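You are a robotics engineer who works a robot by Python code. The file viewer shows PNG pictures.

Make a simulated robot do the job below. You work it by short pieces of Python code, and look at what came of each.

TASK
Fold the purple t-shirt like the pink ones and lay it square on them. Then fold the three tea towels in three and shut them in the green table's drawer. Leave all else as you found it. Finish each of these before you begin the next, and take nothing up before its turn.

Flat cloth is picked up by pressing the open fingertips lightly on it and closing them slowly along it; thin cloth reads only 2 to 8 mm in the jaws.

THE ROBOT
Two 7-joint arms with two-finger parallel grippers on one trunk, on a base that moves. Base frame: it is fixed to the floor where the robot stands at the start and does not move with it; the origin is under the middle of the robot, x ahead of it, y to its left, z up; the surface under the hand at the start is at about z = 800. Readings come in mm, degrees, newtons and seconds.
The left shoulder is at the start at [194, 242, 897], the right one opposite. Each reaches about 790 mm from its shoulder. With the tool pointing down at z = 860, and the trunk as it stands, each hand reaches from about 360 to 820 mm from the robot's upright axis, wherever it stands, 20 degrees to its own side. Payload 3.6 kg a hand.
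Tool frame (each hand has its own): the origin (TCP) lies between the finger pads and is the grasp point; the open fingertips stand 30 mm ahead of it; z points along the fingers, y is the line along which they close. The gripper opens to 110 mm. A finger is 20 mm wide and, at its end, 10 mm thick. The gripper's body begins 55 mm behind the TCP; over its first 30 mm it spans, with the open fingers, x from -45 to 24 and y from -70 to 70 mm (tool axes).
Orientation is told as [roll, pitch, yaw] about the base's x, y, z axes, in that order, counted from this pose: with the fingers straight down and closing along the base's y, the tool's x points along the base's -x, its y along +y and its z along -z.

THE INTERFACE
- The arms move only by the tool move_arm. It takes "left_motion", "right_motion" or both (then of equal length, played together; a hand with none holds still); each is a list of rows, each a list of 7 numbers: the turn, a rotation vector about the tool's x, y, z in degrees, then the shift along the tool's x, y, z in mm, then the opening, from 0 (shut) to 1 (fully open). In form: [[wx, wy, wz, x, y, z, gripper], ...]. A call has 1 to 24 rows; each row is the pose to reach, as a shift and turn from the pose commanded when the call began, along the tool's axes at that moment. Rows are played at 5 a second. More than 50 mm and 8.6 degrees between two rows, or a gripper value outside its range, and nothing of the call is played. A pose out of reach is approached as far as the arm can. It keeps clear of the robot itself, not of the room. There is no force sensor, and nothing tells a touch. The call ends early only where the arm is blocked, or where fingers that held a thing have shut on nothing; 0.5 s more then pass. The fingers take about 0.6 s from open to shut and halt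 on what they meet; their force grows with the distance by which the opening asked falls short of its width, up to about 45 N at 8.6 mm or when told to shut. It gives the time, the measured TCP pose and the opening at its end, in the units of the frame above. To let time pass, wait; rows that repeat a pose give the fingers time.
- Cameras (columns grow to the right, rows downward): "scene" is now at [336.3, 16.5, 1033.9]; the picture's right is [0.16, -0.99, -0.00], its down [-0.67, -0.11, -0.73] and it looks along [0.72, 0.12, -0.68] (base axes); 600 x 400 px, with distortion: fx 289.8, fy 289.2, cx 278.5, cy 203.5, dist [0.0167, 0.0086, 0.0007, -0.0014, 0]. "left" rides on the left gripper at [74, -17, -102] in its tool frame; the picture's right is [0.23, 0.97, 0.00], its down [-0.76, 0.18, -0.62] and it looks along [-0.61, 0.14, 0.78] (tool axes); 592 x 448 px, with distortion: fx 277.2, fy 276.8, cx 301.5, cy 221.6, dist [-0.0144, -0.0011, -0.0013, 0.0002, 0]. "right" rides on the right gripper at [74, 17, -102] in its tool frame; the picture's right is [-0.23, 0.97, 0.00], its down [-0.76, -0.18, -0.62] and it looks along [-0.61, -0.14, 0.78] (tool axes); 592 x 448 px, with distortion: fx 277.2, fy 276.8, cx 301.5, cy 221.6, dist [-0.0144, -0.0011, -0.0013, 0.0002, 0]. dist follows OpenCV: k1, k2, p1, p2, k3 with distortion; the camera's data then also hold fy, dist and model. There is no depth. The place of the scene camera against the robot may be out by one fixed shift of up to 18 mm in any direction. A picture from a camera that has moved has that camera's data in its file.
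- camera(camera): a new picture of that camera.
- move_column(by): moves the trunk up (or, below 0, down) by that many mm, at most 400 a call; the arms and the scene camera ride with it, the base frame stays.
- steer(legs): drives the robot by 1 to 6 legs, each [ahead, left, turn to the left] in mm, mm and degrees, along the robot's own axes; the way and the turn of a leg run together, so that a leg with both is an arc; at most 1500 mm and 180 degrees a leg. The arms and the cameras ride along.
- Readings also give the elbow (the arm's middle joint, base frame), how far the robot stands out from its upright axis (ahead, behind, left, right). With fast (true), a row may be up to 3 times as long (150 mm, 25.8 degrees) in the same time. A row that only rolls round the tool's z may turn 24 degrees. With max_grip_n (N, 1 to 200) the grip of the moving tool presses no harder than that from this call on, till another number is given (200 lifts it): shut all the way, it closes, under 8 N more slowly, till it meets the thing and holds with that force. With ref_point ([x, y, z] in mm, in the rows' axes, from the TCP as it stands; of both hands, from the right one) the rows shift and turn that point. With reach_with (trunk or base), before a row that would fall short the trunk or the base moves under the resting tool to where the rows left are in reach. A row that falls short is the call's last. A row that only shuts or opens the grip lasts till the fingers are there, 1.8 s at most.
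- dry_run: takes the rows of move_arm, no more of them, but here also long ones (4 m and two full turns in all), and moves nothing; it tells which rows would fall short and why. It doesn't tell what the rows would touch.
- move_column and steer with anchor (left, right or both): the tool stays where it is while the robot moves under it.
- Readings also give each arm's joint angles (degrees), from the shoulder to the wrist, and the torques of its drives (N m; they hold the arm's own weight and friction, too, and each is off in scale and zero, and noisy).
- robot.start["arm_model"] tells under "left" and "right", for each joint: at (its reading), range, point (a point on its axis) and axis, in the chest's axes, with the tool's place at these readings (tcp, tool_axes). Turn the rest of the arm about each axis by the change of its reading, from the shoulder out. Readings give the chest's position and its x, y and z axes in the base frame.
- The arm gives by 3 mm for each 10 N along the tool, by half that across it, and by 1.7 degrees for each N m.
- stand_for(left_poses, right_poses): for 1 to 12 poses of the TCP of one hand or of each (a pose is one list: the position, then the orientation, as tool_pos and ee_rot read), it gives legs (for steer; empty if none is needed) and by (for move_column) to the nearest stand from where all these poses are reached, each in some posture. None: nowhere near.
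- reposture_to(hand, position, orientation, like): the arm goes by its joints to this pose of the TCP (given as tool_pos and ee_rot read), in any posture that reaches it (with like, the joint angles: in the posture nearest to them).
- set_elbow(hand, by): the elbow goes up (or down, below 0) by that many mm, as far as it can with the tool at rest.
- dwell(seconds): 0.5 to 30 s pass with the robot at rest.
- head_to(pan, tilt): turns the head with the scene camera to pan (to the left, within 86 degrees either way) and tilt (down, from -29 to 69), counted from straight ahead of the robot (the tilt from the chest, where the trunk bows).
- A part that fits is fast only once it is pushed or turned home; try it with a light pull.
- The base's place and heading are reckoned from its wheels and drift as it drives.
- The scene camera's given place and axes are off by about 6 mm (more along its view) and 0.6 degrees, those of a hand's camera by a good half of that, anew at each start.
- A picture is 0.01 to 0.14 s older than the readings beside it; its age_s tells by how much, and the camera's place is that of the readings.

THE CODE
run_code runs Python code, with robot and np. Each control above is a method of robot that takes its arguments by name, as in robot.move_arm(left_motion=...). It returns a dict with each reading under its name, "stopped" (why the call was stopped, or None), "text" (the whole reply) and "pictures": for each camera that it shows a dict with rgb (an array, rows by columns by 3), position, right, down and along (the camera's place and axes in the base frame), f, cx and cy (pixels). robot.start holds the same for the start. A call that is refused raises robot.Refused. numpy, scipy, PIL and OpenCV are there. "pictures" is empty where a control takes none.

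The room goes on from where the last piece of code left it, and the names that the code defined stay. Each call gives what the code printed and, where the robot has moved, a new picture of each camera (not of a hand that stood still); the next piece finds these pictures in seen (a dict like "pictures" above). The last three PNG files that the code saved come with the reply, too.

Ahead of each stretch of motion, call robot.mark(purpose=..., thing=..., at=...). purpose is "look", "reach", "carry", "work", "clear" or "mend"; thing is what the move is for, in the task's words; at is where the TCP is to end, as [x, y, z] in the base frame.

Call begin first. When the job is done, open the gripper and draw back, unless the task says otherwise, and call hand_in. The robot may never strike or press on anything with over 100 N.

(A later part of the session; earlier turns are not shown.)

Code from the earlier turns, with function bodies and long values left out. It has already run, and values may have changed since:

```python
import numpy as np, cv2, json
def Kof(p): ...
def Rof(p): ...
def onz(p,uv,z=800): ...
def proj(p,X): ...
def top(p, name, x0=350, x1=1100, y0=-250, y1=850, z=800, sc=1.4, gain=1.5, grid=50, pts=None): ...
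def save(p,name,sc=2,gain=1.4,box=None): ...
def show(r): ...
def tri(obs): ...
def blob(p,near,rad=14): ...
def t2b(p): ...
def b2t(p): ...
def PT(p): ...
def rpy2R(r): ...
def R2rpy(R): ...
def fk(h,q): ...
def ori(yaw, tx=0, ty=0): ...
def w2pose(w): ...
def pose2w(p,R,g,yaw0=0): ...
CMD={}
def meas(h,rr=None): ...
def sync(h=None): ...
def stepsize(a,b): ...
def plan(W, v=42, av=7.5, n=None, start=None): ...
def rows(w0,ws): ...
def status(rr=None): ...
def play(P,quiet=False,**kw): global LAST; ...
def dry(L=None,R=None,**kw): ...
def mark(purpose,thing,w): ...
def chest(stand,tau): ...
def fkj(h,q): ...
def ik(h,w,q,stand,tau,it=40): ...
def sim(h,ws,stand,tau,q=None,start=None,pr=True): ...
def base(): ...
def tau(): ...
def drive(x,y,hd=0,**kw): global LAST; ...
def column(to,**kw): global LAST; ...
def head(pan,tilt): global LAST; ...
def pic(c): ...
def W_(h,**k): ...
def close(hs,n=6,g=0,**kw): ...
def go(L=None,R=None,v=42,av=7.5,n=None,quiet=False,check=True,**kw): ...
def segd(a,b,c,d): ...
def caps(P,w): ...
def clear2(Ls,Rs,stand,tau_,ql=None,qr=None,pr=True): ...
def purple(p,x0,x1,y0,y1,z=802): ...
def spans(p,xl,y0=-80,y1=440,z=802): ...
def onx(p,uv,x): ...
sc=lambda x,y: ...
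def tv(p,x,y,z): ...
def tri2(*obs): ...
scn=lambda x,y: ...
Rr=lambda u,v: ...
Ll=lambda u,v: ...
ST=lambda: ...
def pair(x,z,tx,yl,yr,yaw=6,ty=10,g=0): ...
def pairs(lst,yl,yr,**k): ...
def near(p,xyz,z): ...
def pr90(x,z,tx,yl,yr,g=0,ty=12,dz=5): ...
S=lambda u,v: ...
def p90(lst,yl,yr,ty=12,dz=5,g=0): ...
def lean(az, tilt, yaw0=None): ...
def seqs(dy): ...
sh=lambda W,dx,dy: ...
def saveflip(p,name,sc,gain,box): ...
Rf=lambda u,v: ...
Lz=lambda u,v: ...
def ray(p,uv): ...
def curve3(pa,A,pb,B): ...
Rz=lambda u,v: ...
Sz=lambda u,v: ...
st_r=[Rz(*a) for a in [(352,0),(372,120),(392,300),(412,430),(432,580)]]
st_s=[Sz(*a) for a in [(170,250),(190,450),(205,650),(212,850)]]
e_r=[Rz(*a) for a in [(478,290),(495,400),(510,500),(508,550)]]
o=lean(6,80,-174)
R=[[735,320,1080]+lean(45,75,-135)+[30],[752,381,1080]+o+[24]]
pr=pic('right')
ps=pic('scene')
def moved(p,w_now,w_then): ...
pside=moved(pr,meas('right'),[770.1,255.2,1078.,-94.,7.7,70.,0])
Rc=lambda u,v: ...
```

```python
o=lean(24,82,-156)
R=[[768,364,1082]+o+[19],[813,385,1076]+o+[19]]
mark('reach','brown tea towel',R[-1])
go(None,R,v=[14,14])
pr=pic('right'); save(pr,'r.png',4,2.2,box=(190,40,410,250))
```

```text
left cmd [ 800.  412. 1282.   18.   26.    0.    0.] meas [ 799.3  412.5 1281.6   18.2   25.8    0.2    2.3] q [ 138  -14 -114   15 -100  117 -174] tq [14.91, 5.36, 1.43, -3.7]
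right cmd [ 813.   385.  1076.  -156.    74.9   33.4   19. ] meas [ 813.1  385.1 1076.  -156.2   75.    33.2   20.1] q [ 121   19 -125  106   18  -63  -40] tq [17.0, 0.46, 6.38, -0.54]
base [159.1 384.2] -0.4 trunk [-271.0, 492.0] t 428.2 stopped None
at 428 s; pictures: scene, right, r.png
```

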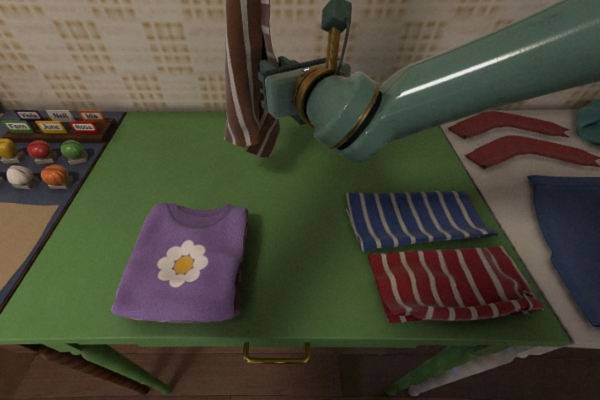

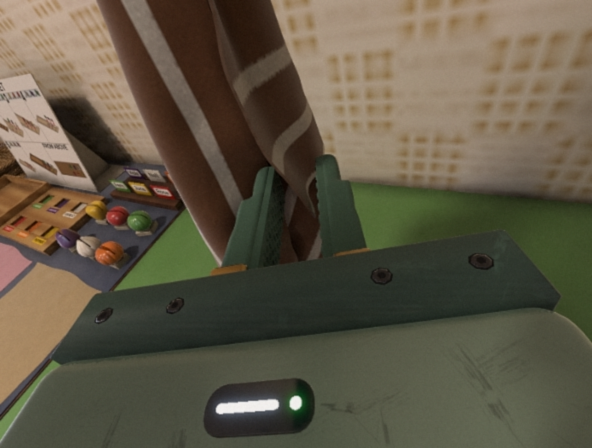

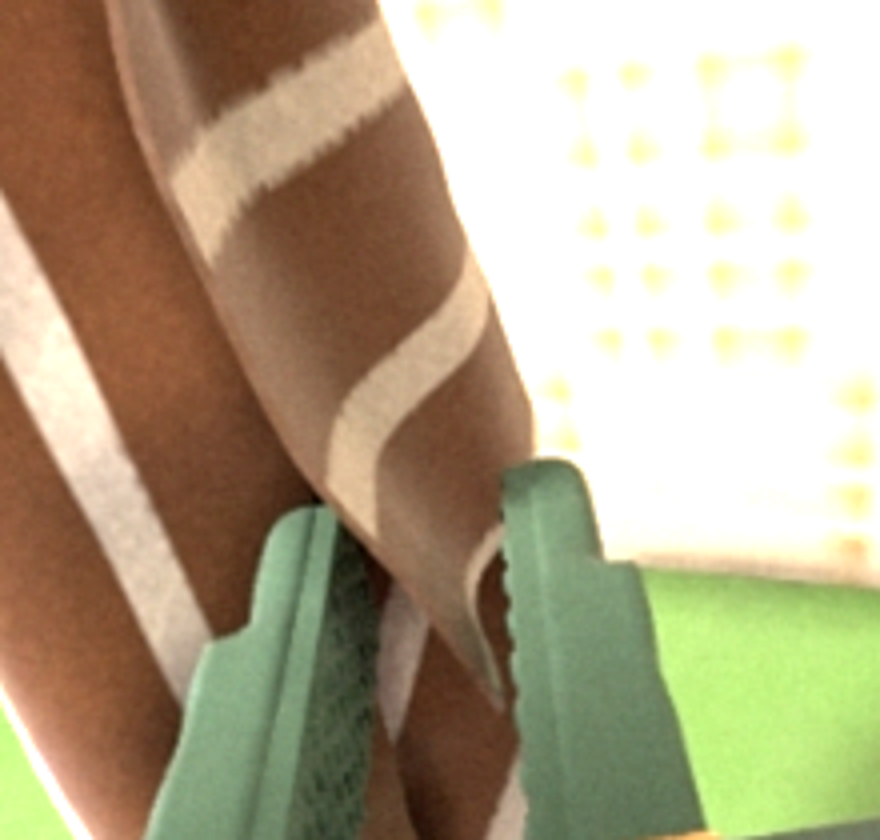

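```python
mark('work','brown tea towel',W_('right'))
close(['right'],3)
pr=pic('right'); save(pr,'r.png',4,2.2,box=(190,40,410,250))
L=[[785,418,1262,10,28,-3,0],[765,418,1235,0,30,-8,0],[750,415,1205,-6,30,-10,0]]
R=[[785,310,1105,-135,52,30,0],[760,235,1160,-110,28,22,0],[748,208,1205,-90,10,10,0]]
clear2(L,R,ST(),270); sim('left',L,ST(),270,start=CMD['left']); sim('right',R,ST(),270,start=CMD['right'])
P=dry(L,R); print(np.round(np.linalg.norm(P['left'][:,:3]-P['right'][:,:3],axis=1)))
```

```text
left cmd [ 800.  412. 1282.   18.   26.    0.    0.] meas [ 799.5  412.8 1281.5   18.2   25.8    0.2    2.3] q [ 138  -14 -114   15 -100  117 -174] tq [15.15, 4.71, 1.21, -3.62]
right cmd [ 813.   385.  1076.  -156.    74.9   33.4    0. ] meas [ 813.   385.5 1076.  -156.3   74.9   33.2    1.9] q [ 121   19 -125  106   18  -63  -40] tq [17.24, 0.58, 6.87, -0.5]
base [159.1 384.2] -0.4 trunk [-271.0, 492.0] t 429.8 stopped None
(np.float64(159.1164115301257), np.float64(384.2200119485913), np.float64(-0.40000000000000036)) 270 [(0, 0, 99, 184, 569, 393), (0, 0, 74, 211, 525, 460), (0, 0, 78, 210, 496, 542)]
left [ 785.  418. 1262.   10.   28.   -3.] err 0 [ 132    4  -84   50 -128  117 -162] el [ 506.  616. 1321.] reach 569
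left [ 765.  418. 1235.    0.   30.   -8.] err 0 [ 133   14  -89   70 -117  104 -154] el [ 504.  671. 1319.] reach 525
left [ 750.  415. 1205.   -6.   30.  -10.] err 0 [ 133   18  -93   80 -112   96 -151] el [ 501.  693. 1316.] reach 496
right [ 785.  310. 1105. -135.   52.   30.] err 0 [ 142   30 -133  110   54  -29 -100] el [ 459.    2. 1327.] reach 393
right [ 760.  235. 1160. -110.   28.   22.] err 0 [ 117   41  -80   92  122  -91 -170] el [ 479.  -43. 1231.] reach 460
right [ 748.  208. 1205.  -90.   10.   10.] err 0 [ 116   24  -61   63  150 -149 -167] el [ 520.   38. 1245.] reach 542
every row is in reach
[201. 196. 193. 191. 190. 190. 192. 195. 198. 200. 202. 205. 207.]
at 430 s; pictures: scene, right, r.png
```

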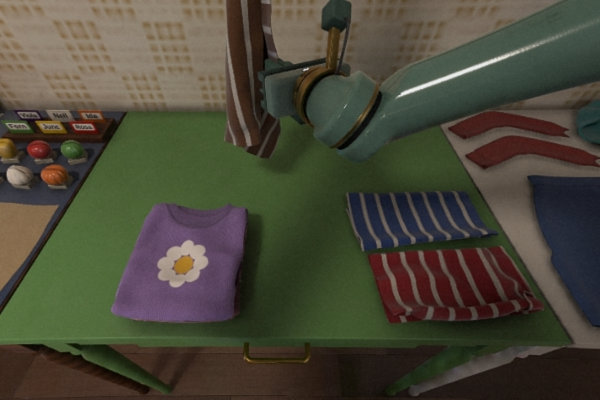

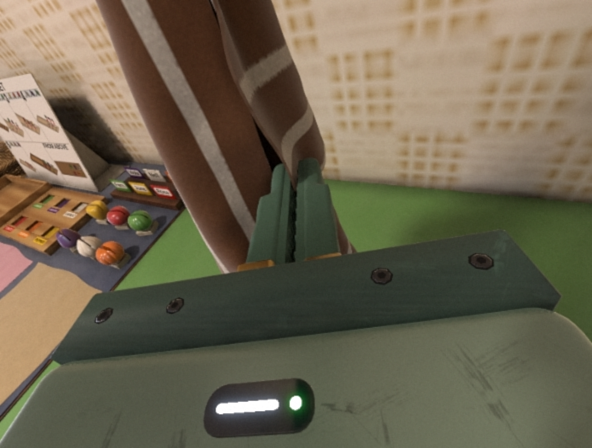

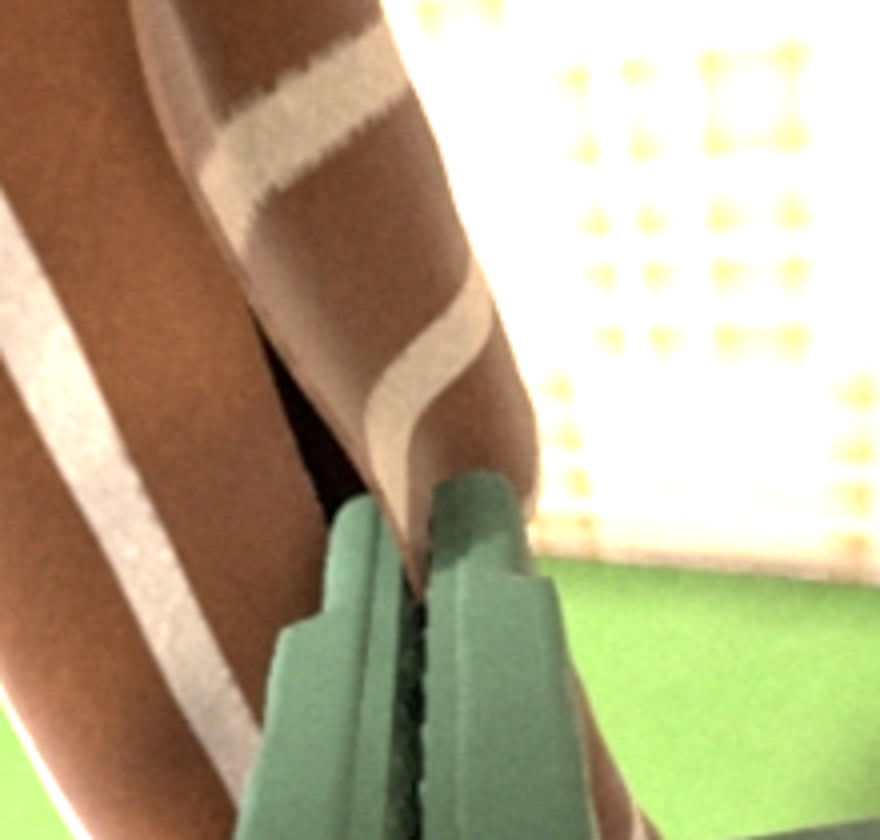

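```python
L=[[792,415,1270,14,27,-2,0],[780,416,1250,8,28,-4,0],[765,416,1228,0,30,-8,0],[750,415,1205,-6,30,-10,0]]
R=[[795,345,1085,-128,48,58,0],[780,290,1100,-96,12,70,0],[762,228,1150,-92,10,42,0],[748,208,1205,-90,10,12,0]]
clear2(L,R,ST(),270); sim('right',R,ST(),270,start=CMD['right'])
P=dry(L,R); print(np.round(np.linalg.norm(P['left'][:,:3]-P['right'][:,:3],axis=1)))
```

```text
(np.float64(159.1164115301257), np.float64(384.2200119485913), np.float64(-0.40000000000000036)) 270 [(0, 0, 143, 161, 585, 422), (0, 0, 165, 193, 558, 510), (0, 0, 128, 209, 522, 517), (0, 0, 83, 209, 496, 541)]
right [ 795.  345. 1085. -128.   48.   58.] err 0 [ 119   39 -118  102  -10   -9  -63] el [ 487.  -36. 1224.] reach 422
right [ 780.  290. 1100.  -96.   12.   70.] err 0 [ 110   42 -102   76  -28   57  -97] el [ 487.  -46. 1188.] reach 510
right [ 762.  228. 1150.  -92.   10.   42.] err 0 [ 130   40 -112   73  -57   79  -86] el [ 466.  -37. 1273.] reach 517
right [ 748.  208. 1205.  -90.   10.   12.] err 0 [ 142   26 -115   64  -84  106  -90] el [ 465.   30. 1338.] reach 541
every row is in reach
[205. 202. 200. 198. 196. 196. 195. 195. 196. 197. 198. 200. 203. 204.
 204. 205. 206. 207. 207.]
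at 430 s; pictures: scene
```

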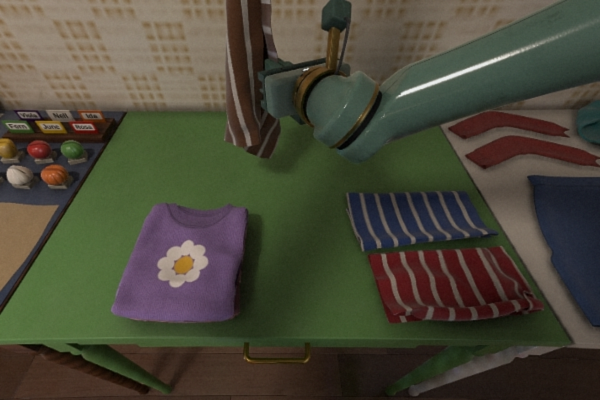

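```python
mark('work','brown tea towel',R[-1])
go(L,R)
ps=pic('scene'); pl=pic('left'); pr=pic('right')
```

```text
left cmd [ 750.  415. 1205.   -6.   30.  -10.    0.] meas [ 749.8  415.9 1204.5   -5.8   30.    -9.9    2.3] q [ 141   18 -104   81  -99   86 -148] tq [13.74, 1.66, 6.05, -4.39]
right cmd [ 748.  208. 1205.  -90.   10.   12.    0.] meas [ 748.1  208.7 1205.4  -90.1   10.    11.8    1.9] q [ 144   24 -120   64  -78  103  -89] tq [16.09, -1.83, 4.65, -2.55]
base [159.1 384.2] -0.4 trunk [-271.0, 492.0] t 434.1 stopped None
at 434 s; pictures: scene, right, left
```

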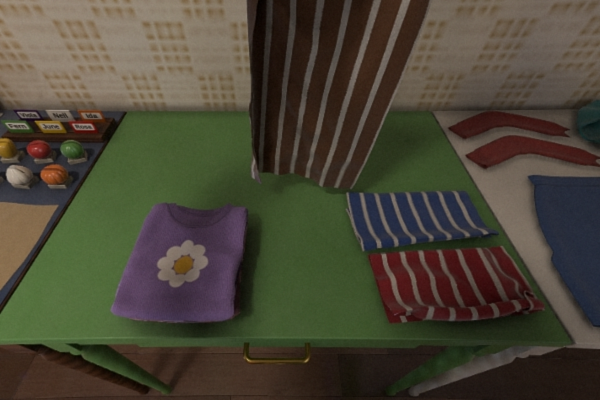

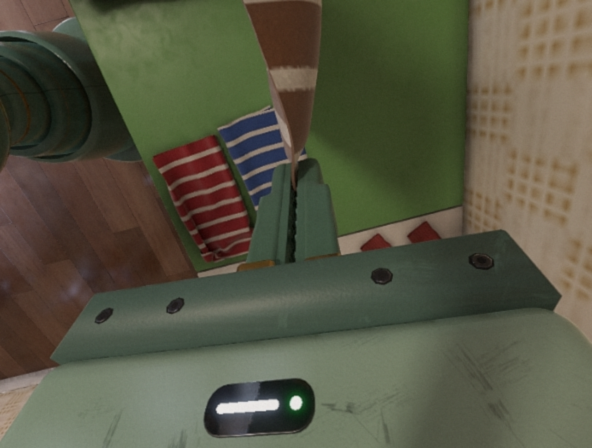

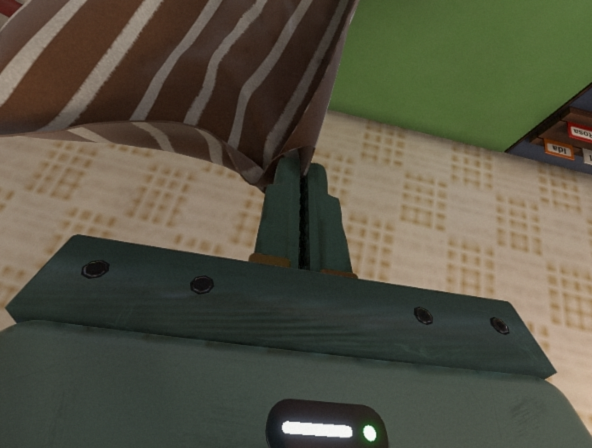

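```python
save(ps,'s.png',4.5,2.4,box=(220,0,450,210)); save(pl,'l.png',2.8,2.3,box=(0,0,420,230))
for uv in [(256,182),(262,172),(300,175),(320,186),(350,191)]: print(onx(ps,uv,745))
```

```text
[745.  422.7 873.5]
[745.  409.6 900.9]
[745.  336.4 892.5]
[745.  294.3 861.4]
[745.  230.9 846.1]
at 434 s; pictures: s.png, l.png
```

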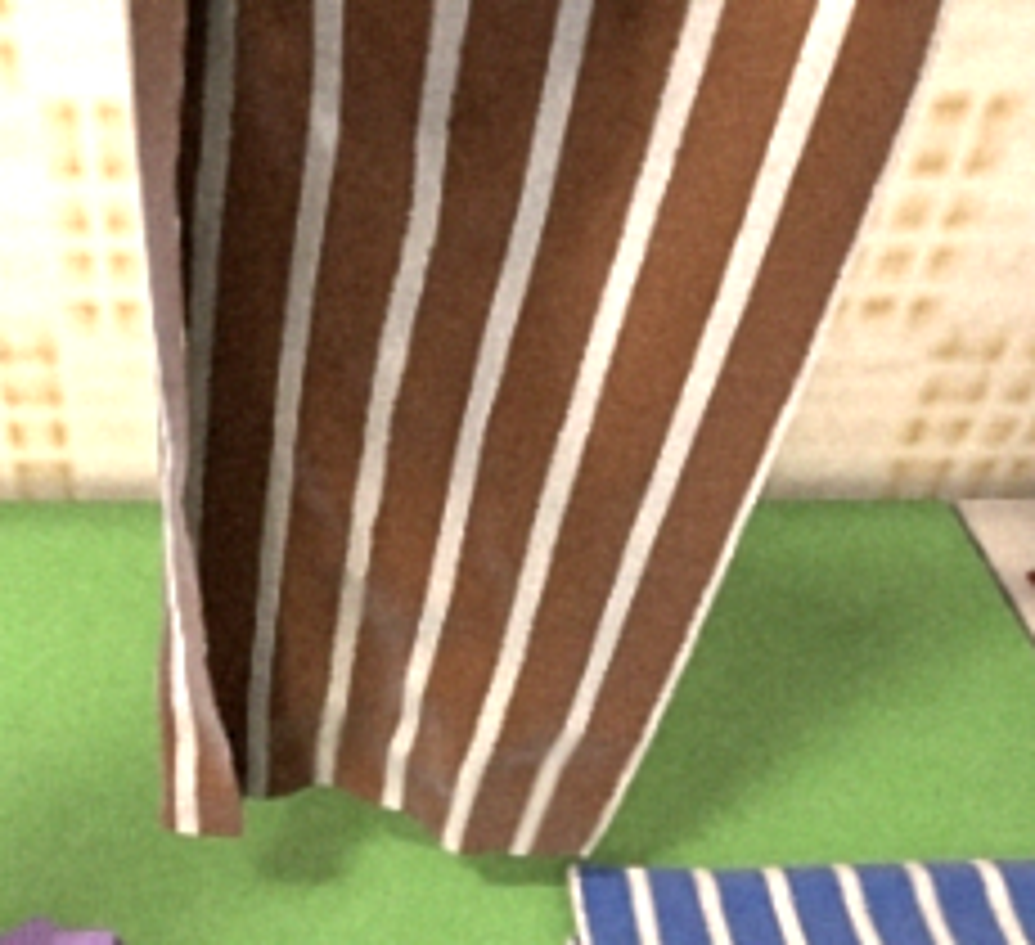

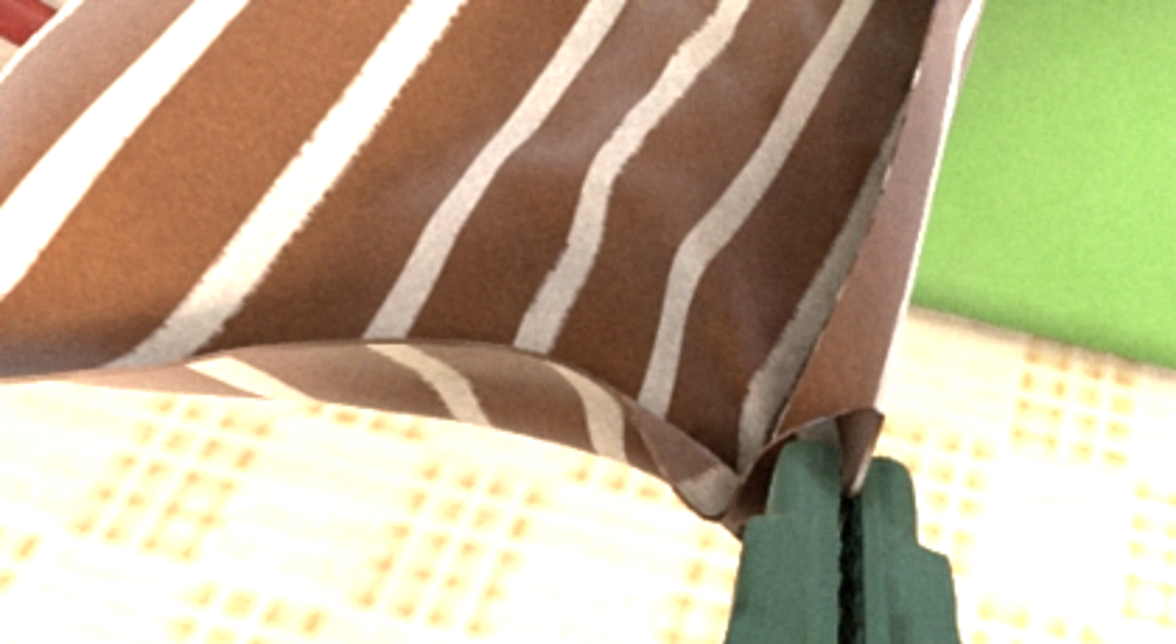

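```python
L=[[742,430,1205,-24,32,-2,0]]; R=[[742,206,1208,-90,10,10,0]]
sim('left',L,ST(),270,start=CMD['left'])
go(L,R,v=8)
ps=pic('scene'); pl=pic('left'); pr=pic('right')
save(ps,'s.png',4.5,2.4,box=(220,0,450,210)); save(pl,'l.png',2.8,2.3,box=(0,0,420,230))
```

```text
left [ 742.  430. 1205.  -24.   32.   -2.] err 0 [ 145   15 -109   83 -101   90 -166] el [ 469.  679. 1362.] reach 489
left cmd [ 742.  430. 1205.  -24.   32.   -2.    0.] meas [ 741.7  430.4 1204.8  -24.2   31.8   -2.     2.3] q [ 145   16 -109   83 -101   89 -166] tq [13.57, 1.96, 5.48, -4.72]
right cmd [ 742.  206. 1208.  -90.   10.   10.    0.] meas [ 742.2  206.4 1208.2  -90.2    9.8   10.2    1.9] q [ 146   24 -121   65  -79  104  -89] tq [15.54, -1.4, 4.94, -2.67]
base [159.1 384.2] -0.4 trunk [-271.0, 492.0] t 437.4 stopped None
at 438 s; pictures: scene, right, left, s.png, l.png
```

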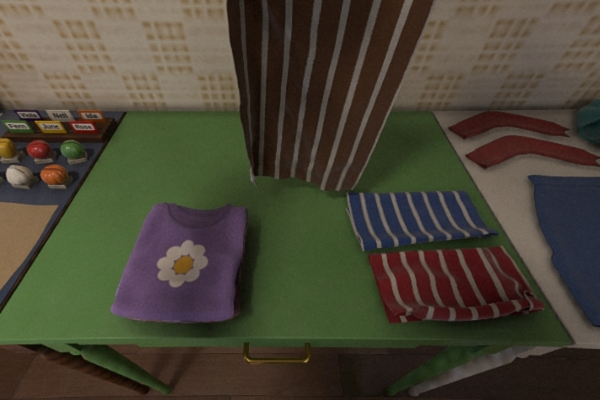

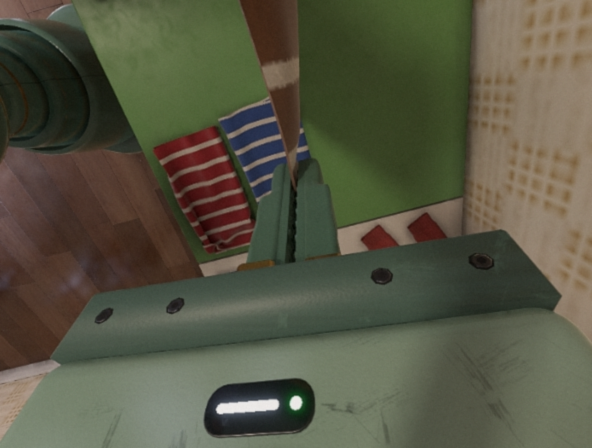

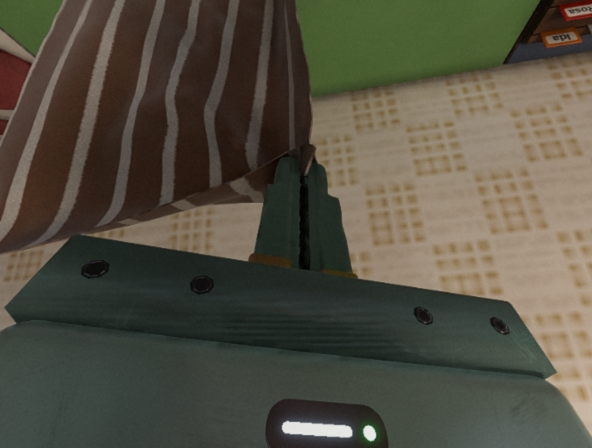

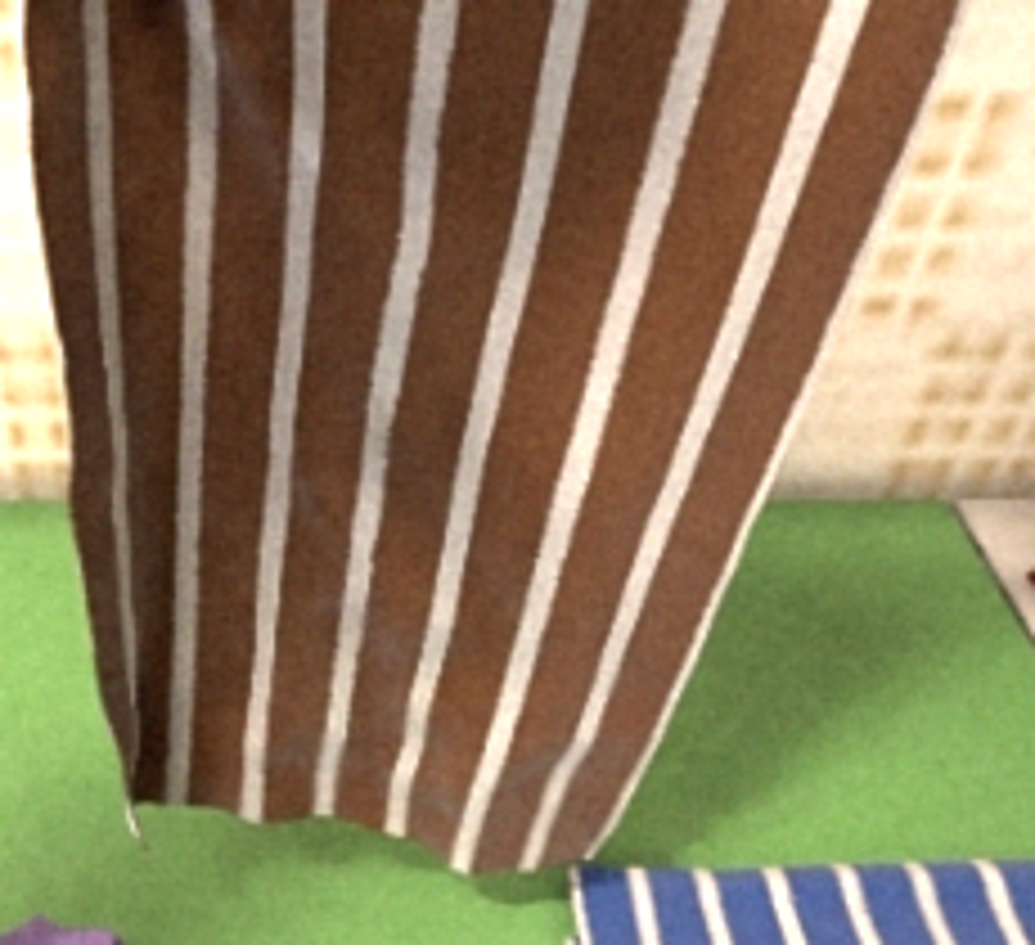

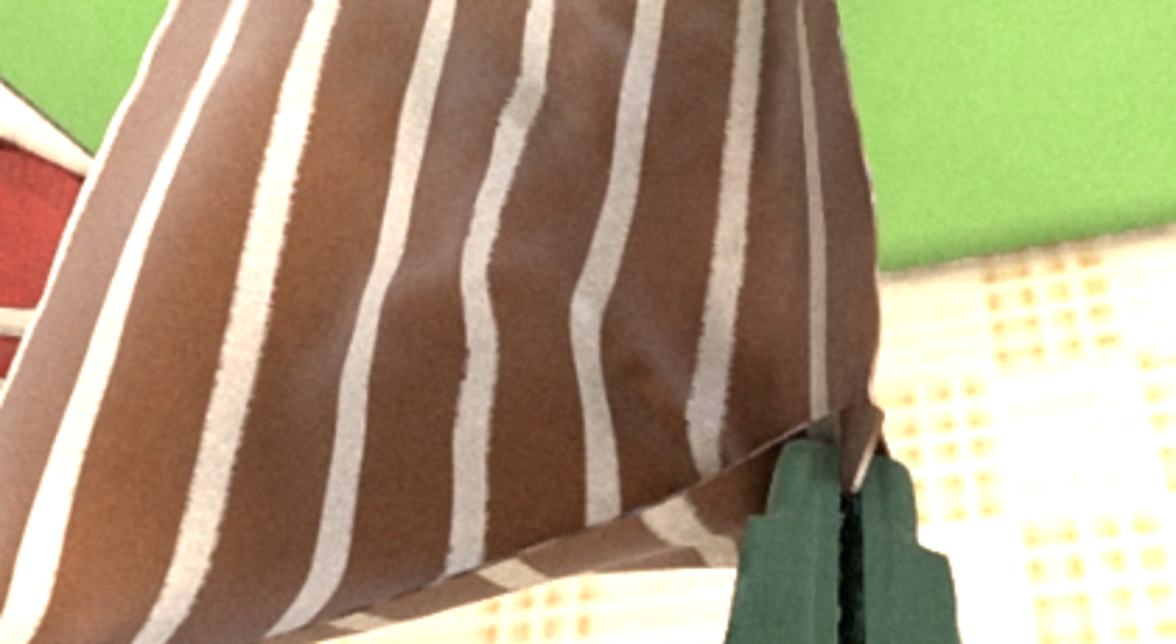

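```python
def brown_lay(yaw=-20):
    pts=[(650,1195,30),(628,1175,30),(650,1145,30),(690,1118,31),(798,1022,34),(900,928,38)]
    dy=[12,10,6,2,0,0]
    L=[[x,402+d,z-10,yaw,tx,-4,0] for (x,z,tx),d in zip(pts,dy)]
    R=[[x,178+d,z,-90,8+i*1.6,10,0] for i,((x,z,tx),d) in enumerate(zip(pts,dy))]
    return L,R
L,R=brown_lay()
for st,t in (((163,300,0),150),((163,300,0),200),((163,320,0),170)):
    print(st,t); sim('left',[CMD['left']]+L,st,t,start=CMD['left']); clear2([CMD['left']]+L,[CMD['right']]+R,st,t)
```

```text
(163, 300, 0) 150
left [ 742.  430. 1205.  -24.   32.   -2.] err 28 [ 170   27 -109   87  -96   98 -172] el [ 449.  658. 1279.] reach 475
left [ 650.  414. 1185.  -20.   30.   -4.] err 0 [ 161   32  -85   98 -110  123 -171] el [ 471.  681. 1251.] reach 436
left [ 628.  412. 1165.  -20.   30.   -4.] err 0 [ 156   33  -79  106 -114  127 -167] el [ 483.  688. 1236.] reach 409
left [ 650.  408. 1135.  -20.   30.   -4.] err 0 [ 154   34  -83  108 -113  119 -163] el [ 491.  691. 1227.] reach 400
left [ 690.  404. 1108.  -20.   31.   -4.] err 0 [ 152   33  -88  107 -114  111 -160] el [ 503.  687. 1217.] reach 405
left [ 798.  402. 1012.  -20.   34.   -4.] err 0 [ 140   30  -99  100 -120   91 -155] el [ 545.  674. 1171.] reach 430
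left [900. 402. 918. -20.  38.  -4.] err 0 [ 129   23 -109   83 -123   70 -152] el [ 582.  638. 1122.] reach 487
(163, 300, 0) 150 [(28, 0, 97, 179, 475, 575), (0, 0, 100, 124, 437, 506), (0, 0, 98, 100, 409, 473), (0, 0, 97, 102, 400, 459), (0, 0, 96, 123, 405, 463), (0, 0, 98, 189, 430, 496), (0, 0, 100, 249, 487, 558)]
(163, 300, 0) 200
left [ 742.  430. 1205.  -24.   32.   -2.] err 13 [ 166   25 -118   89  -90   88 -172] el [ 432.  652. 1330.] reach 468
left [ 650.  414. 1185.  -20.   30.   -4.] err 0 [ 150   34  -85  105 -113  117 -165] el [ 471.  691. 1275.] reach 411
left [ 628.  412. 1165.  -20.   30.   -4.] err 0 [ 150   36  -85  112 -111  115 -159] el [ 467.  699. 1272.] reach 383
left [ 650.  408. 1135.  -20.   30.   -4.] err 0 [ 147   35  -89  113 -112  109 -155] el [ 478.  698. 1263.] reach 379
left [ 690.  404. 1108.  -20.   31.   -4.] err 0 [ 145   34  -94  111 -114  101 -154] el [ 491.  692. 1253.] reach 390
left [ 798.  402. 1012.  -20.   34.   -4.] err 0 [ 133   29 -105   99 -122   82 -150] el [ 534.  669. 1205.] reach 433
left [900. 402. 918. -20.  38.  -4.] err 0 [ 120   20 -112   78 -123   63 -149] el [ 571.  624. 1148.] reach 504
(163, 300, 0) 200 [(13, 0, 97, 197, 468, 558), (0, 0, 100, 127, 411, 485), (0, 0, 98, 106, 383, 450), (0, 0, 97, 118, 379, 441), (0, 0, 96, 140, 390, 450), (0, 0, 98, 215, 433, 498), (0, 0, 100, 255, 504, 572)]
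(163, 320, 0) 170
left [ 742.  430. 1205.  -24.   32.   -2.] err 18 [ 170   23 -115   86  -90   93 -172] el [ 440.  657. 1308.] reach 479
left [ 650.  414. 1185.  -20.   30.   -4.] err 0 [ 152   29  -80  100 -118  126 -169] el [ 491.  687. 1254.] reach 431
left [ 628.  412. 1165.  -20.   30.   -4.] err 0 [ 153   31  -80  107 -113  122 -162] el [ 485.  696. 1255.] reach 404
left [ 650.  408. 1135.  -20.   30.   -4.] err 0 [ 151   31  -85  109 -112  115 -158] el [ 493.  697. 1246.] reach 397
left [ 690.  404. 1108.  -20.   31.   -4.] err 0 [ 149   30  -90  107 -114  107 -156] el [ 505.  693. 1236.] reach 404
left [ 798.  402. 1012.  -20.   34.   -4.] err 0 [ 137   27 -102   98 -121   87 -152] el [ 547.  676. 1188.] reach 436
left [900. 402. 918. -20.  38.  -4.] err 0 [ 126   19 -110   80 -123   68 -150] el [ 582.  637. 1134.] reach 499
(163, 320, 0) 170 [(18, 0, 97, 186, 479, 564), (0, 0, 100, 111, 431, 494), (0, 0, 98, 87, 404, 459), (0, 0, 97, 94, 397, 448), (0, 0, 96, 121, 404, 454), (0, 0, 98, 191, 436, 493), (0, 0, 100, 247, 499, 560)]
at 438 s; pictures: none, as the robot has not moved
```

```python
for i,w in enumerate(R): w[4]=8+i*3.6
st=(163,310,0); c0=dict(CMD)
CMD['left']=c0['left']+np.array([4,-74,0,0,0,0,0]); CMD['right']=c0['right']+np.array([4,-74,0,0,0,0,0])
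sim('left',L,st,270,start=CMD['left']); clear2(L,R,st,270); CMD.update(c0)
```

```text
left [ 650.  414. 1185.  -20.   30.   -4.] err 0 [ 146   33 -100  111 -107   96 -153] el [ 441.  699. 1346.] reach 390
left [ 628.  412. 1165.  -20.   30.   -4.] err 0 [ 144   35  -98  117 -109   97 -147] el [ 445.  706. 1338.] reach 363
left [ 650.  408. 1135.  -20.   30.   -4.] err 0 [ 139   34 -100  117 -113   93 -145] el [ 461.  701. 1323.] reach 366
left [ 690.  404. 1108.  -20.   31.   -4.] err 0 [ 136   31 -104  112 -116   88 -145] el [ 477.  690. 1310.] reach 386
left [ 798.  402. 1012.  -20.   34.   -4.] err 0 [ 122   24 -112   94 -123   71 -144] el [ 523.  656. 1252.] reach 453
left [900. 402. 918. -20.  38.  -4.] err 0 [ 107   13 -116   63 -121   53 -149] el [ 554.  596. 1175.] reach 541
(163, 310, 0) 270 [(0, 0, 100, 148, 390, 462), (0, 0, 97, 123, 363, 421), (0, 0, 94, 135, 366, 410), (0, 0, 92, 166, 386, 419), (0, 0, 91, 250, 453, 481), (0, 0, 91, 271, 541, 565)]
at 438 s; pictures: none, as the robot has not moved
```

```python
for w,d in zip(L,[-4,-2,-2,-4,-6,-6]): w[1]=402+d
for w,d in zip(R,[-4,-2,-2,-4,-6,-6]): w[1]=178+d
mark('work','brown tea towel',L[-1])
drive(163,310)
go(L,R,v=[30,12,16,22,36,36])
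ps=pic('scene'); pl=pic('left'); pr=pic('right')
top(ps,'ts.png',580,960,100,480,z=803,sc=2.4,gain=2.1)
```

```text
left cmd [ 745.8  356.6 1204.4  -23.8   31.7   -1.9    0. ] meas [ 745.8  356.6 1204.4  -23.8   31.7   -1.9    2.3] q [ 145   16 -109   83 -101   89 -166] tq [13.59, 2.27, 5.47, -4.89]
right cmd [ 747.4  132.1 1207.6  -89.9    9.8   10.3    0. ] meas [ 747.4  132.1 1207.6  -89.9    9.8   10.3    1.9] q [ 146   24 -121   65  -79  104  -89] tq [15.59, -1.73, 5.31, -2.4]
base [162.4 303.9] 0.1 trunk [-270.0, 493.0] t 439.4 stopped None
left cmd [900. 396. 918. -20.  38.  -4.   0.] meas [898.7 397.  918.7 -20.2  38.   -4.    2.3] q [ 107   13 -116   64 -121   53 -149] tq [18.16, 1.57, 6.19, -2.09]
right cmd [900. 172. 928. -90.  26.  10.   0.] meas [899.5 173.1 928.1 -90.3  25.8  10.    1.9] q [ 109   15 -118   52  -89   56  -69] tq [21.12, -0.16, 5.09, -0.87]
base [162.2 304. ] 0.1 trunk [-270.0, 493.0] t 444.5 stopped None
at 445 s; pictures: scene, right, left, ts.png
```

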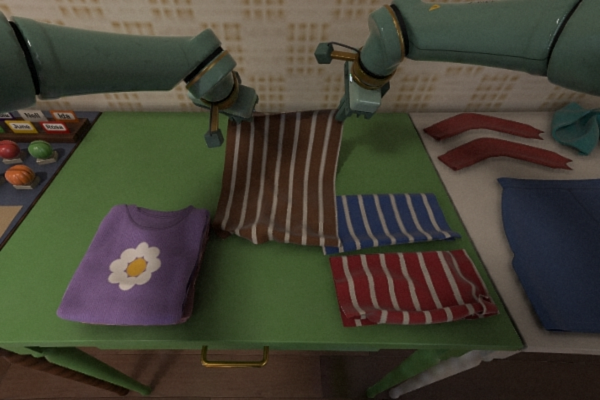

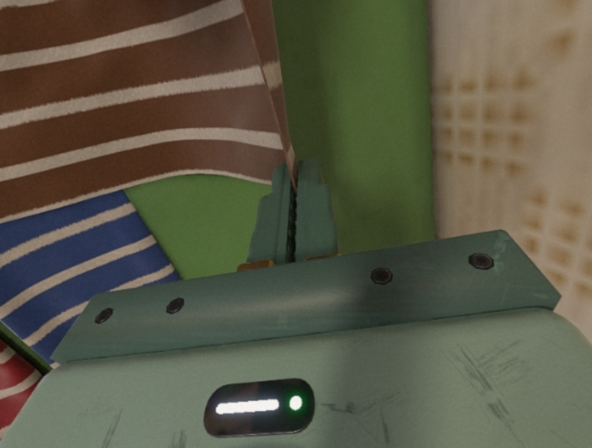

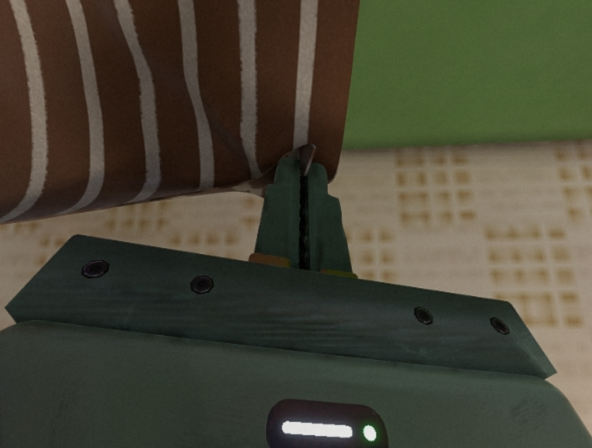

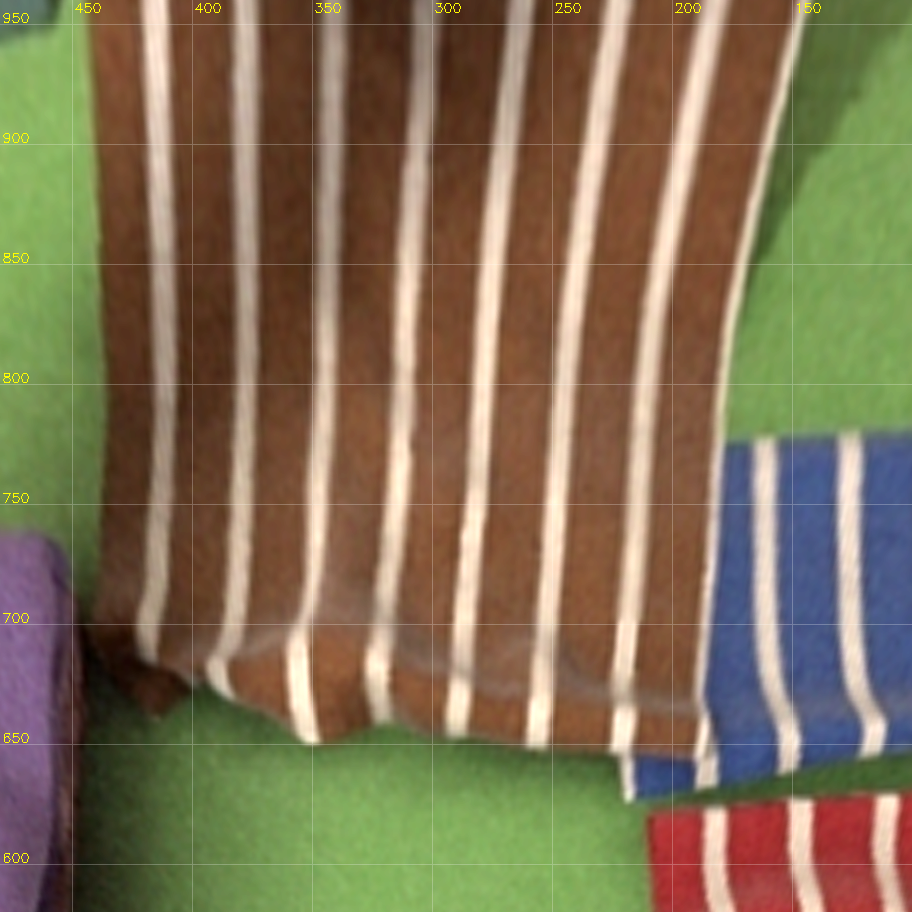

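```python
L=[[905,400,888,-20,38,-4,0],[860,406,852,-20,34,-4,0],[815,412,818,-20,28,-3,0],[802,413,808,-20,26,-2,0]]
R=[[908,177,897,-90,27,10,0],[862,184,861,-90,28,9,0],[816,190,826,-90,30,8,0],[802,191,815,-90,30,8,0]]
mark('work','brown tea towel',L[-1])
go(L,R,v=[18,26,24,10])
ps=pic('scene'); pl=pic('left'); pr=pic('right')
top(ps,'ts.png',580,960,100,480,z=805,sc=2.4,gain=2.1); top(pl,'tl.png',700,940,260,500,z=801,sc=3.4,gain=2.1,grid=20); top(pr,'tr.png',700,940,120,360,z=806,sc=3.4,gain=1.8,grid=20)
```

```text
left cmd [802. 413. 808. -20.  26.  -2.   0.] meas [802.3 413.8 808.3 -19.9  26.1  -2.2   2.3] q [ 102   18 -122   80 -125   55 -139] tq [16.49, 0.12, 6.68, -1.63]
right cmd [802. 191. 815. -90.  30.   8.   0.] meas [802.2 192.2 814.8 -89.8  29.8   7.9   1.9] q [ 106   21 -128   85 -127   44  -17] tq [18.5, -0.74, 6.03, -0.14]
base [162.4 303.9] 0.1 trunk [-270.0, 493.0] t 448.0 stopped None
at 448 s; pictures: scene, right, left, ts.png, tl.png, tr.png
```

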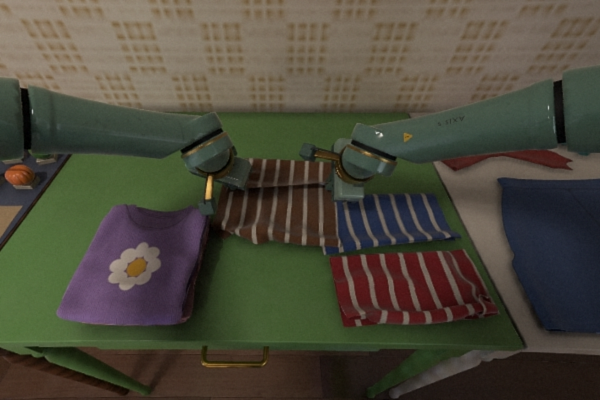

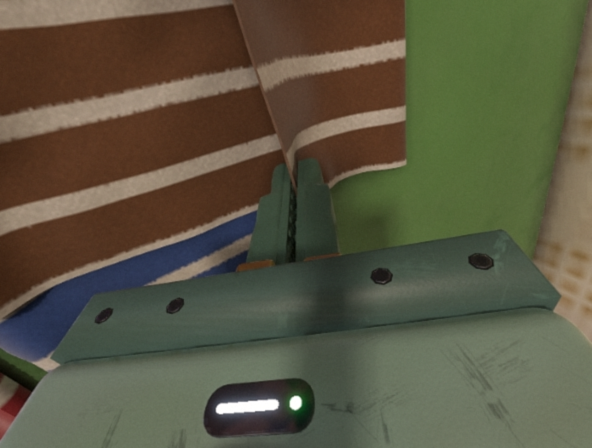

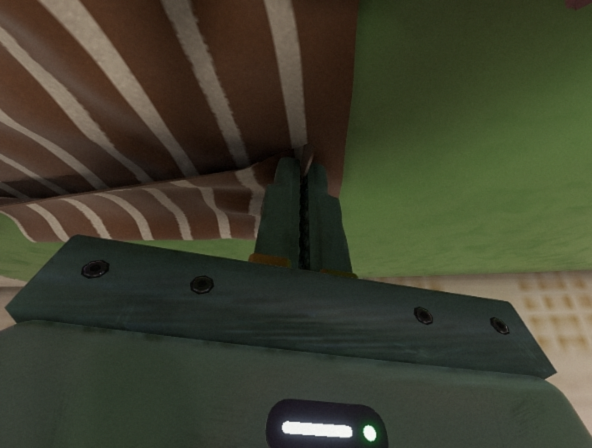

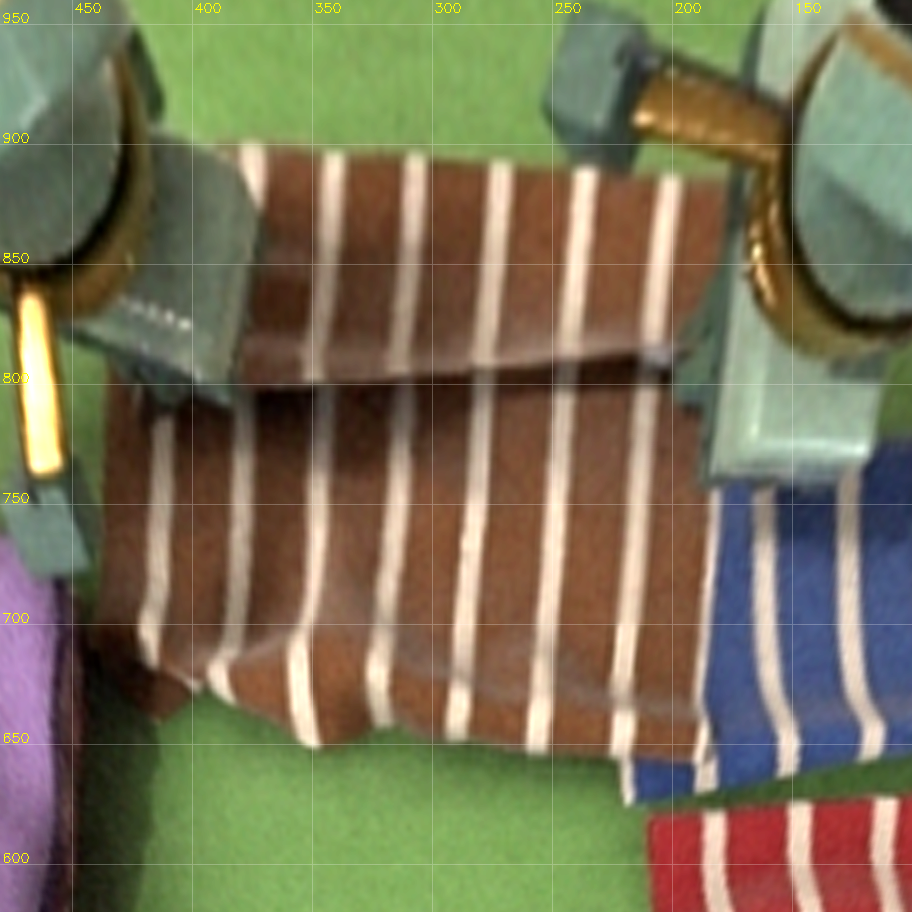

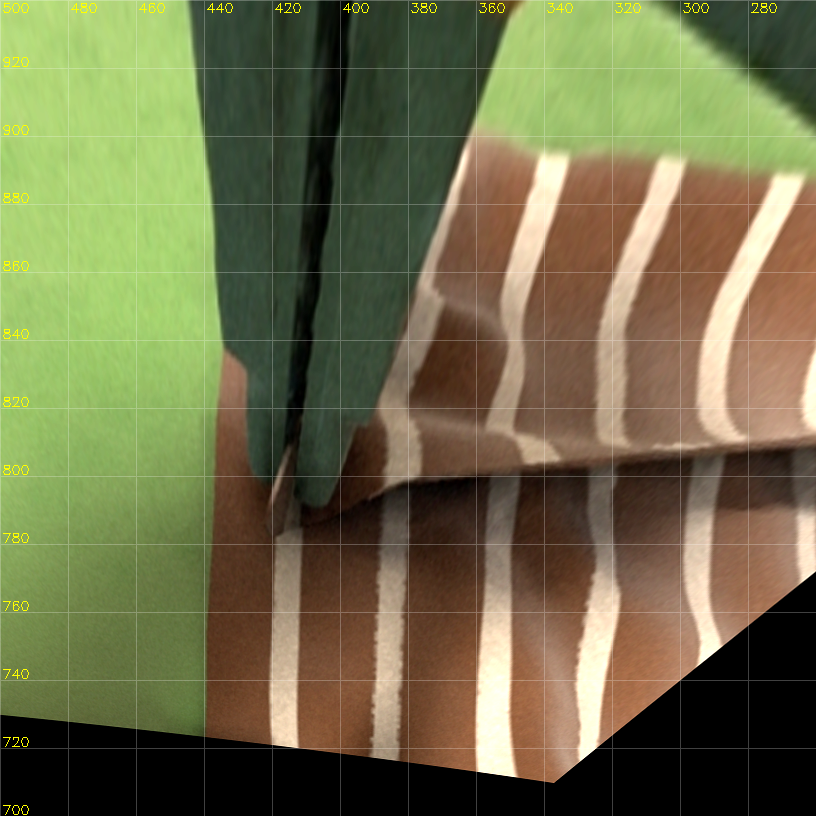

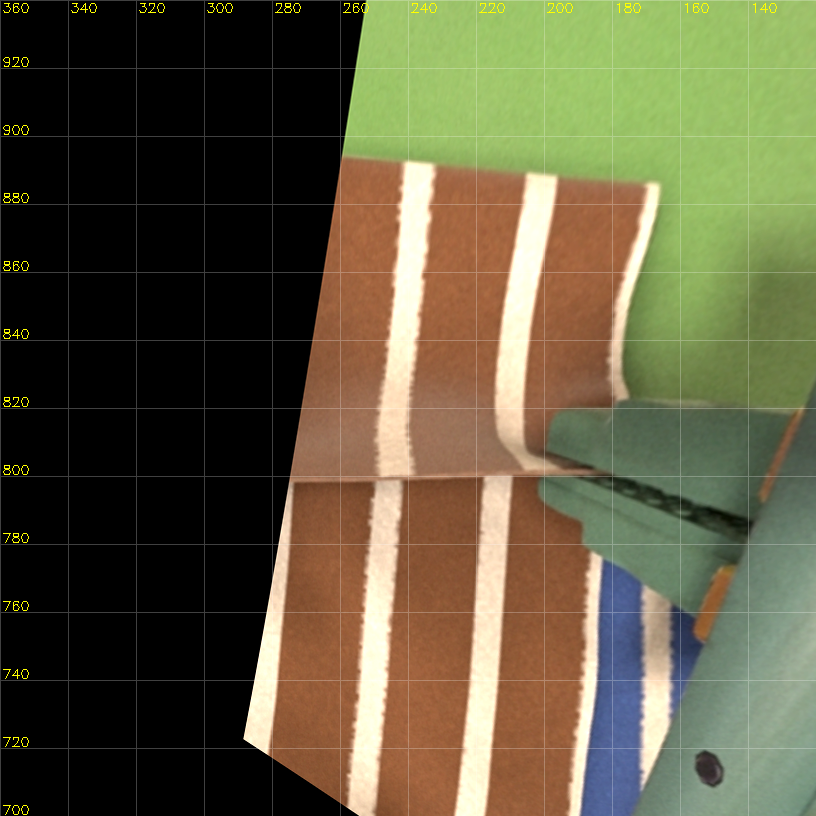

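```python
status()
L=[[798,414,807,-20,25,-2,14],[795,417,828,-18,25,-2,26],[800,415,890,20,18,-4,34],[815,410,985,60,10,-6,38]]
R=[[798,191,815,-90,30,8,14],[792,190,836,-90,28,8,24],[802,190,895,-92,18,7,34],[815,190,990,-94,10,6,38]]
mark('reach','brown tea towel',[888,408,797,86,-3,-6,38])
go(L,R,v=[10,14,36,40],n=[2,2,0,0],quiet=True)
column(125)
L=[[880,408,830,86,-2,-6,38]]; R=[[872,194,835,-94,-2,6,38]]
go(L,R,v=25)
ps=pic('scene'); pl=pic('left'); pr=pic('right')
top(ps,'ts.png',580,960,100,480,z=805,sc=2.4,gain=2.1); top(pl,'tl.png',740,940,300,500,z=801,sc=4,gain=2.1,grid=20); top(pr,'tr.png',740,940,120,320,z=806,sc=4,gain=1.8,grid=20)
```

```text
left cmd [802. 413. 808. -20.  26.  -2.   0.] meas [802.3 413.8 808.3 -19.9  26.1  -2.2   2.3] q [ 102   18 -122   80 -125   55 -139] tq [16.49, 0.12, 6.68, -1.63]
right cmd [802. 191. 815. -90.  30.   8.   0.] meas [802.2 192.2 814.8 -89.8  29.8   7.9   1.9] q [ 106   21 -128   85 -127   44  -17] tq [18.5, -0.74, 6.03, -0.14]
base [162.4 303.9] 0.1 trunk [-270.0, 493.0] t 448.0 stopped None
left cmd [814.7 410.4 841.9  60.3   9.8  -6.2  38. ] meas [814.7 410.4 841.9  60.3   9.8  -6.2  38.4] q [ 126   25 -104   83 -106   88  -89] tq [15.43, 0.01, 7.18, -2.0]
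right cmd [815.2 191.1 846.1 -93.8  10.1   6.   38. ] meas [815.2 191.1 846.1 -93.8  10.1   6.   36.7] q [ 130   26 -109   84 -101   85  -56] tq [17.29, -1.14, 6.67, -0.85]
base [162.4 303.9] 0.1 trunk [-125.0, 638.0] t 454.4 stopped None
left cmd [880. 408. 830.  86.  -2.  -6.  38.] meas [880.2 408.  828.9  85.5  -1.9  -5.9  38.4] q [ 119    3 -108   31  -98  107 -102] tq [19.42, 1.52, 3.82, -1.89]
right cmd [872. 194. 835. -94.  -2.   6.  38.] meas [871.9 194.2 833.8 -94.3  -1.9   6.1  36.7] q [ 123    7 -113   39  -92  103  -89] tq [20.73, 0.4, 4.21, -0.92]
base [162.3 304. ] 0.1 trunk [-125.0, 638.0] t 455.9 stopped None
at 456 s; pictures: scene, right, left, ts.png, tl.png, tr.png
```

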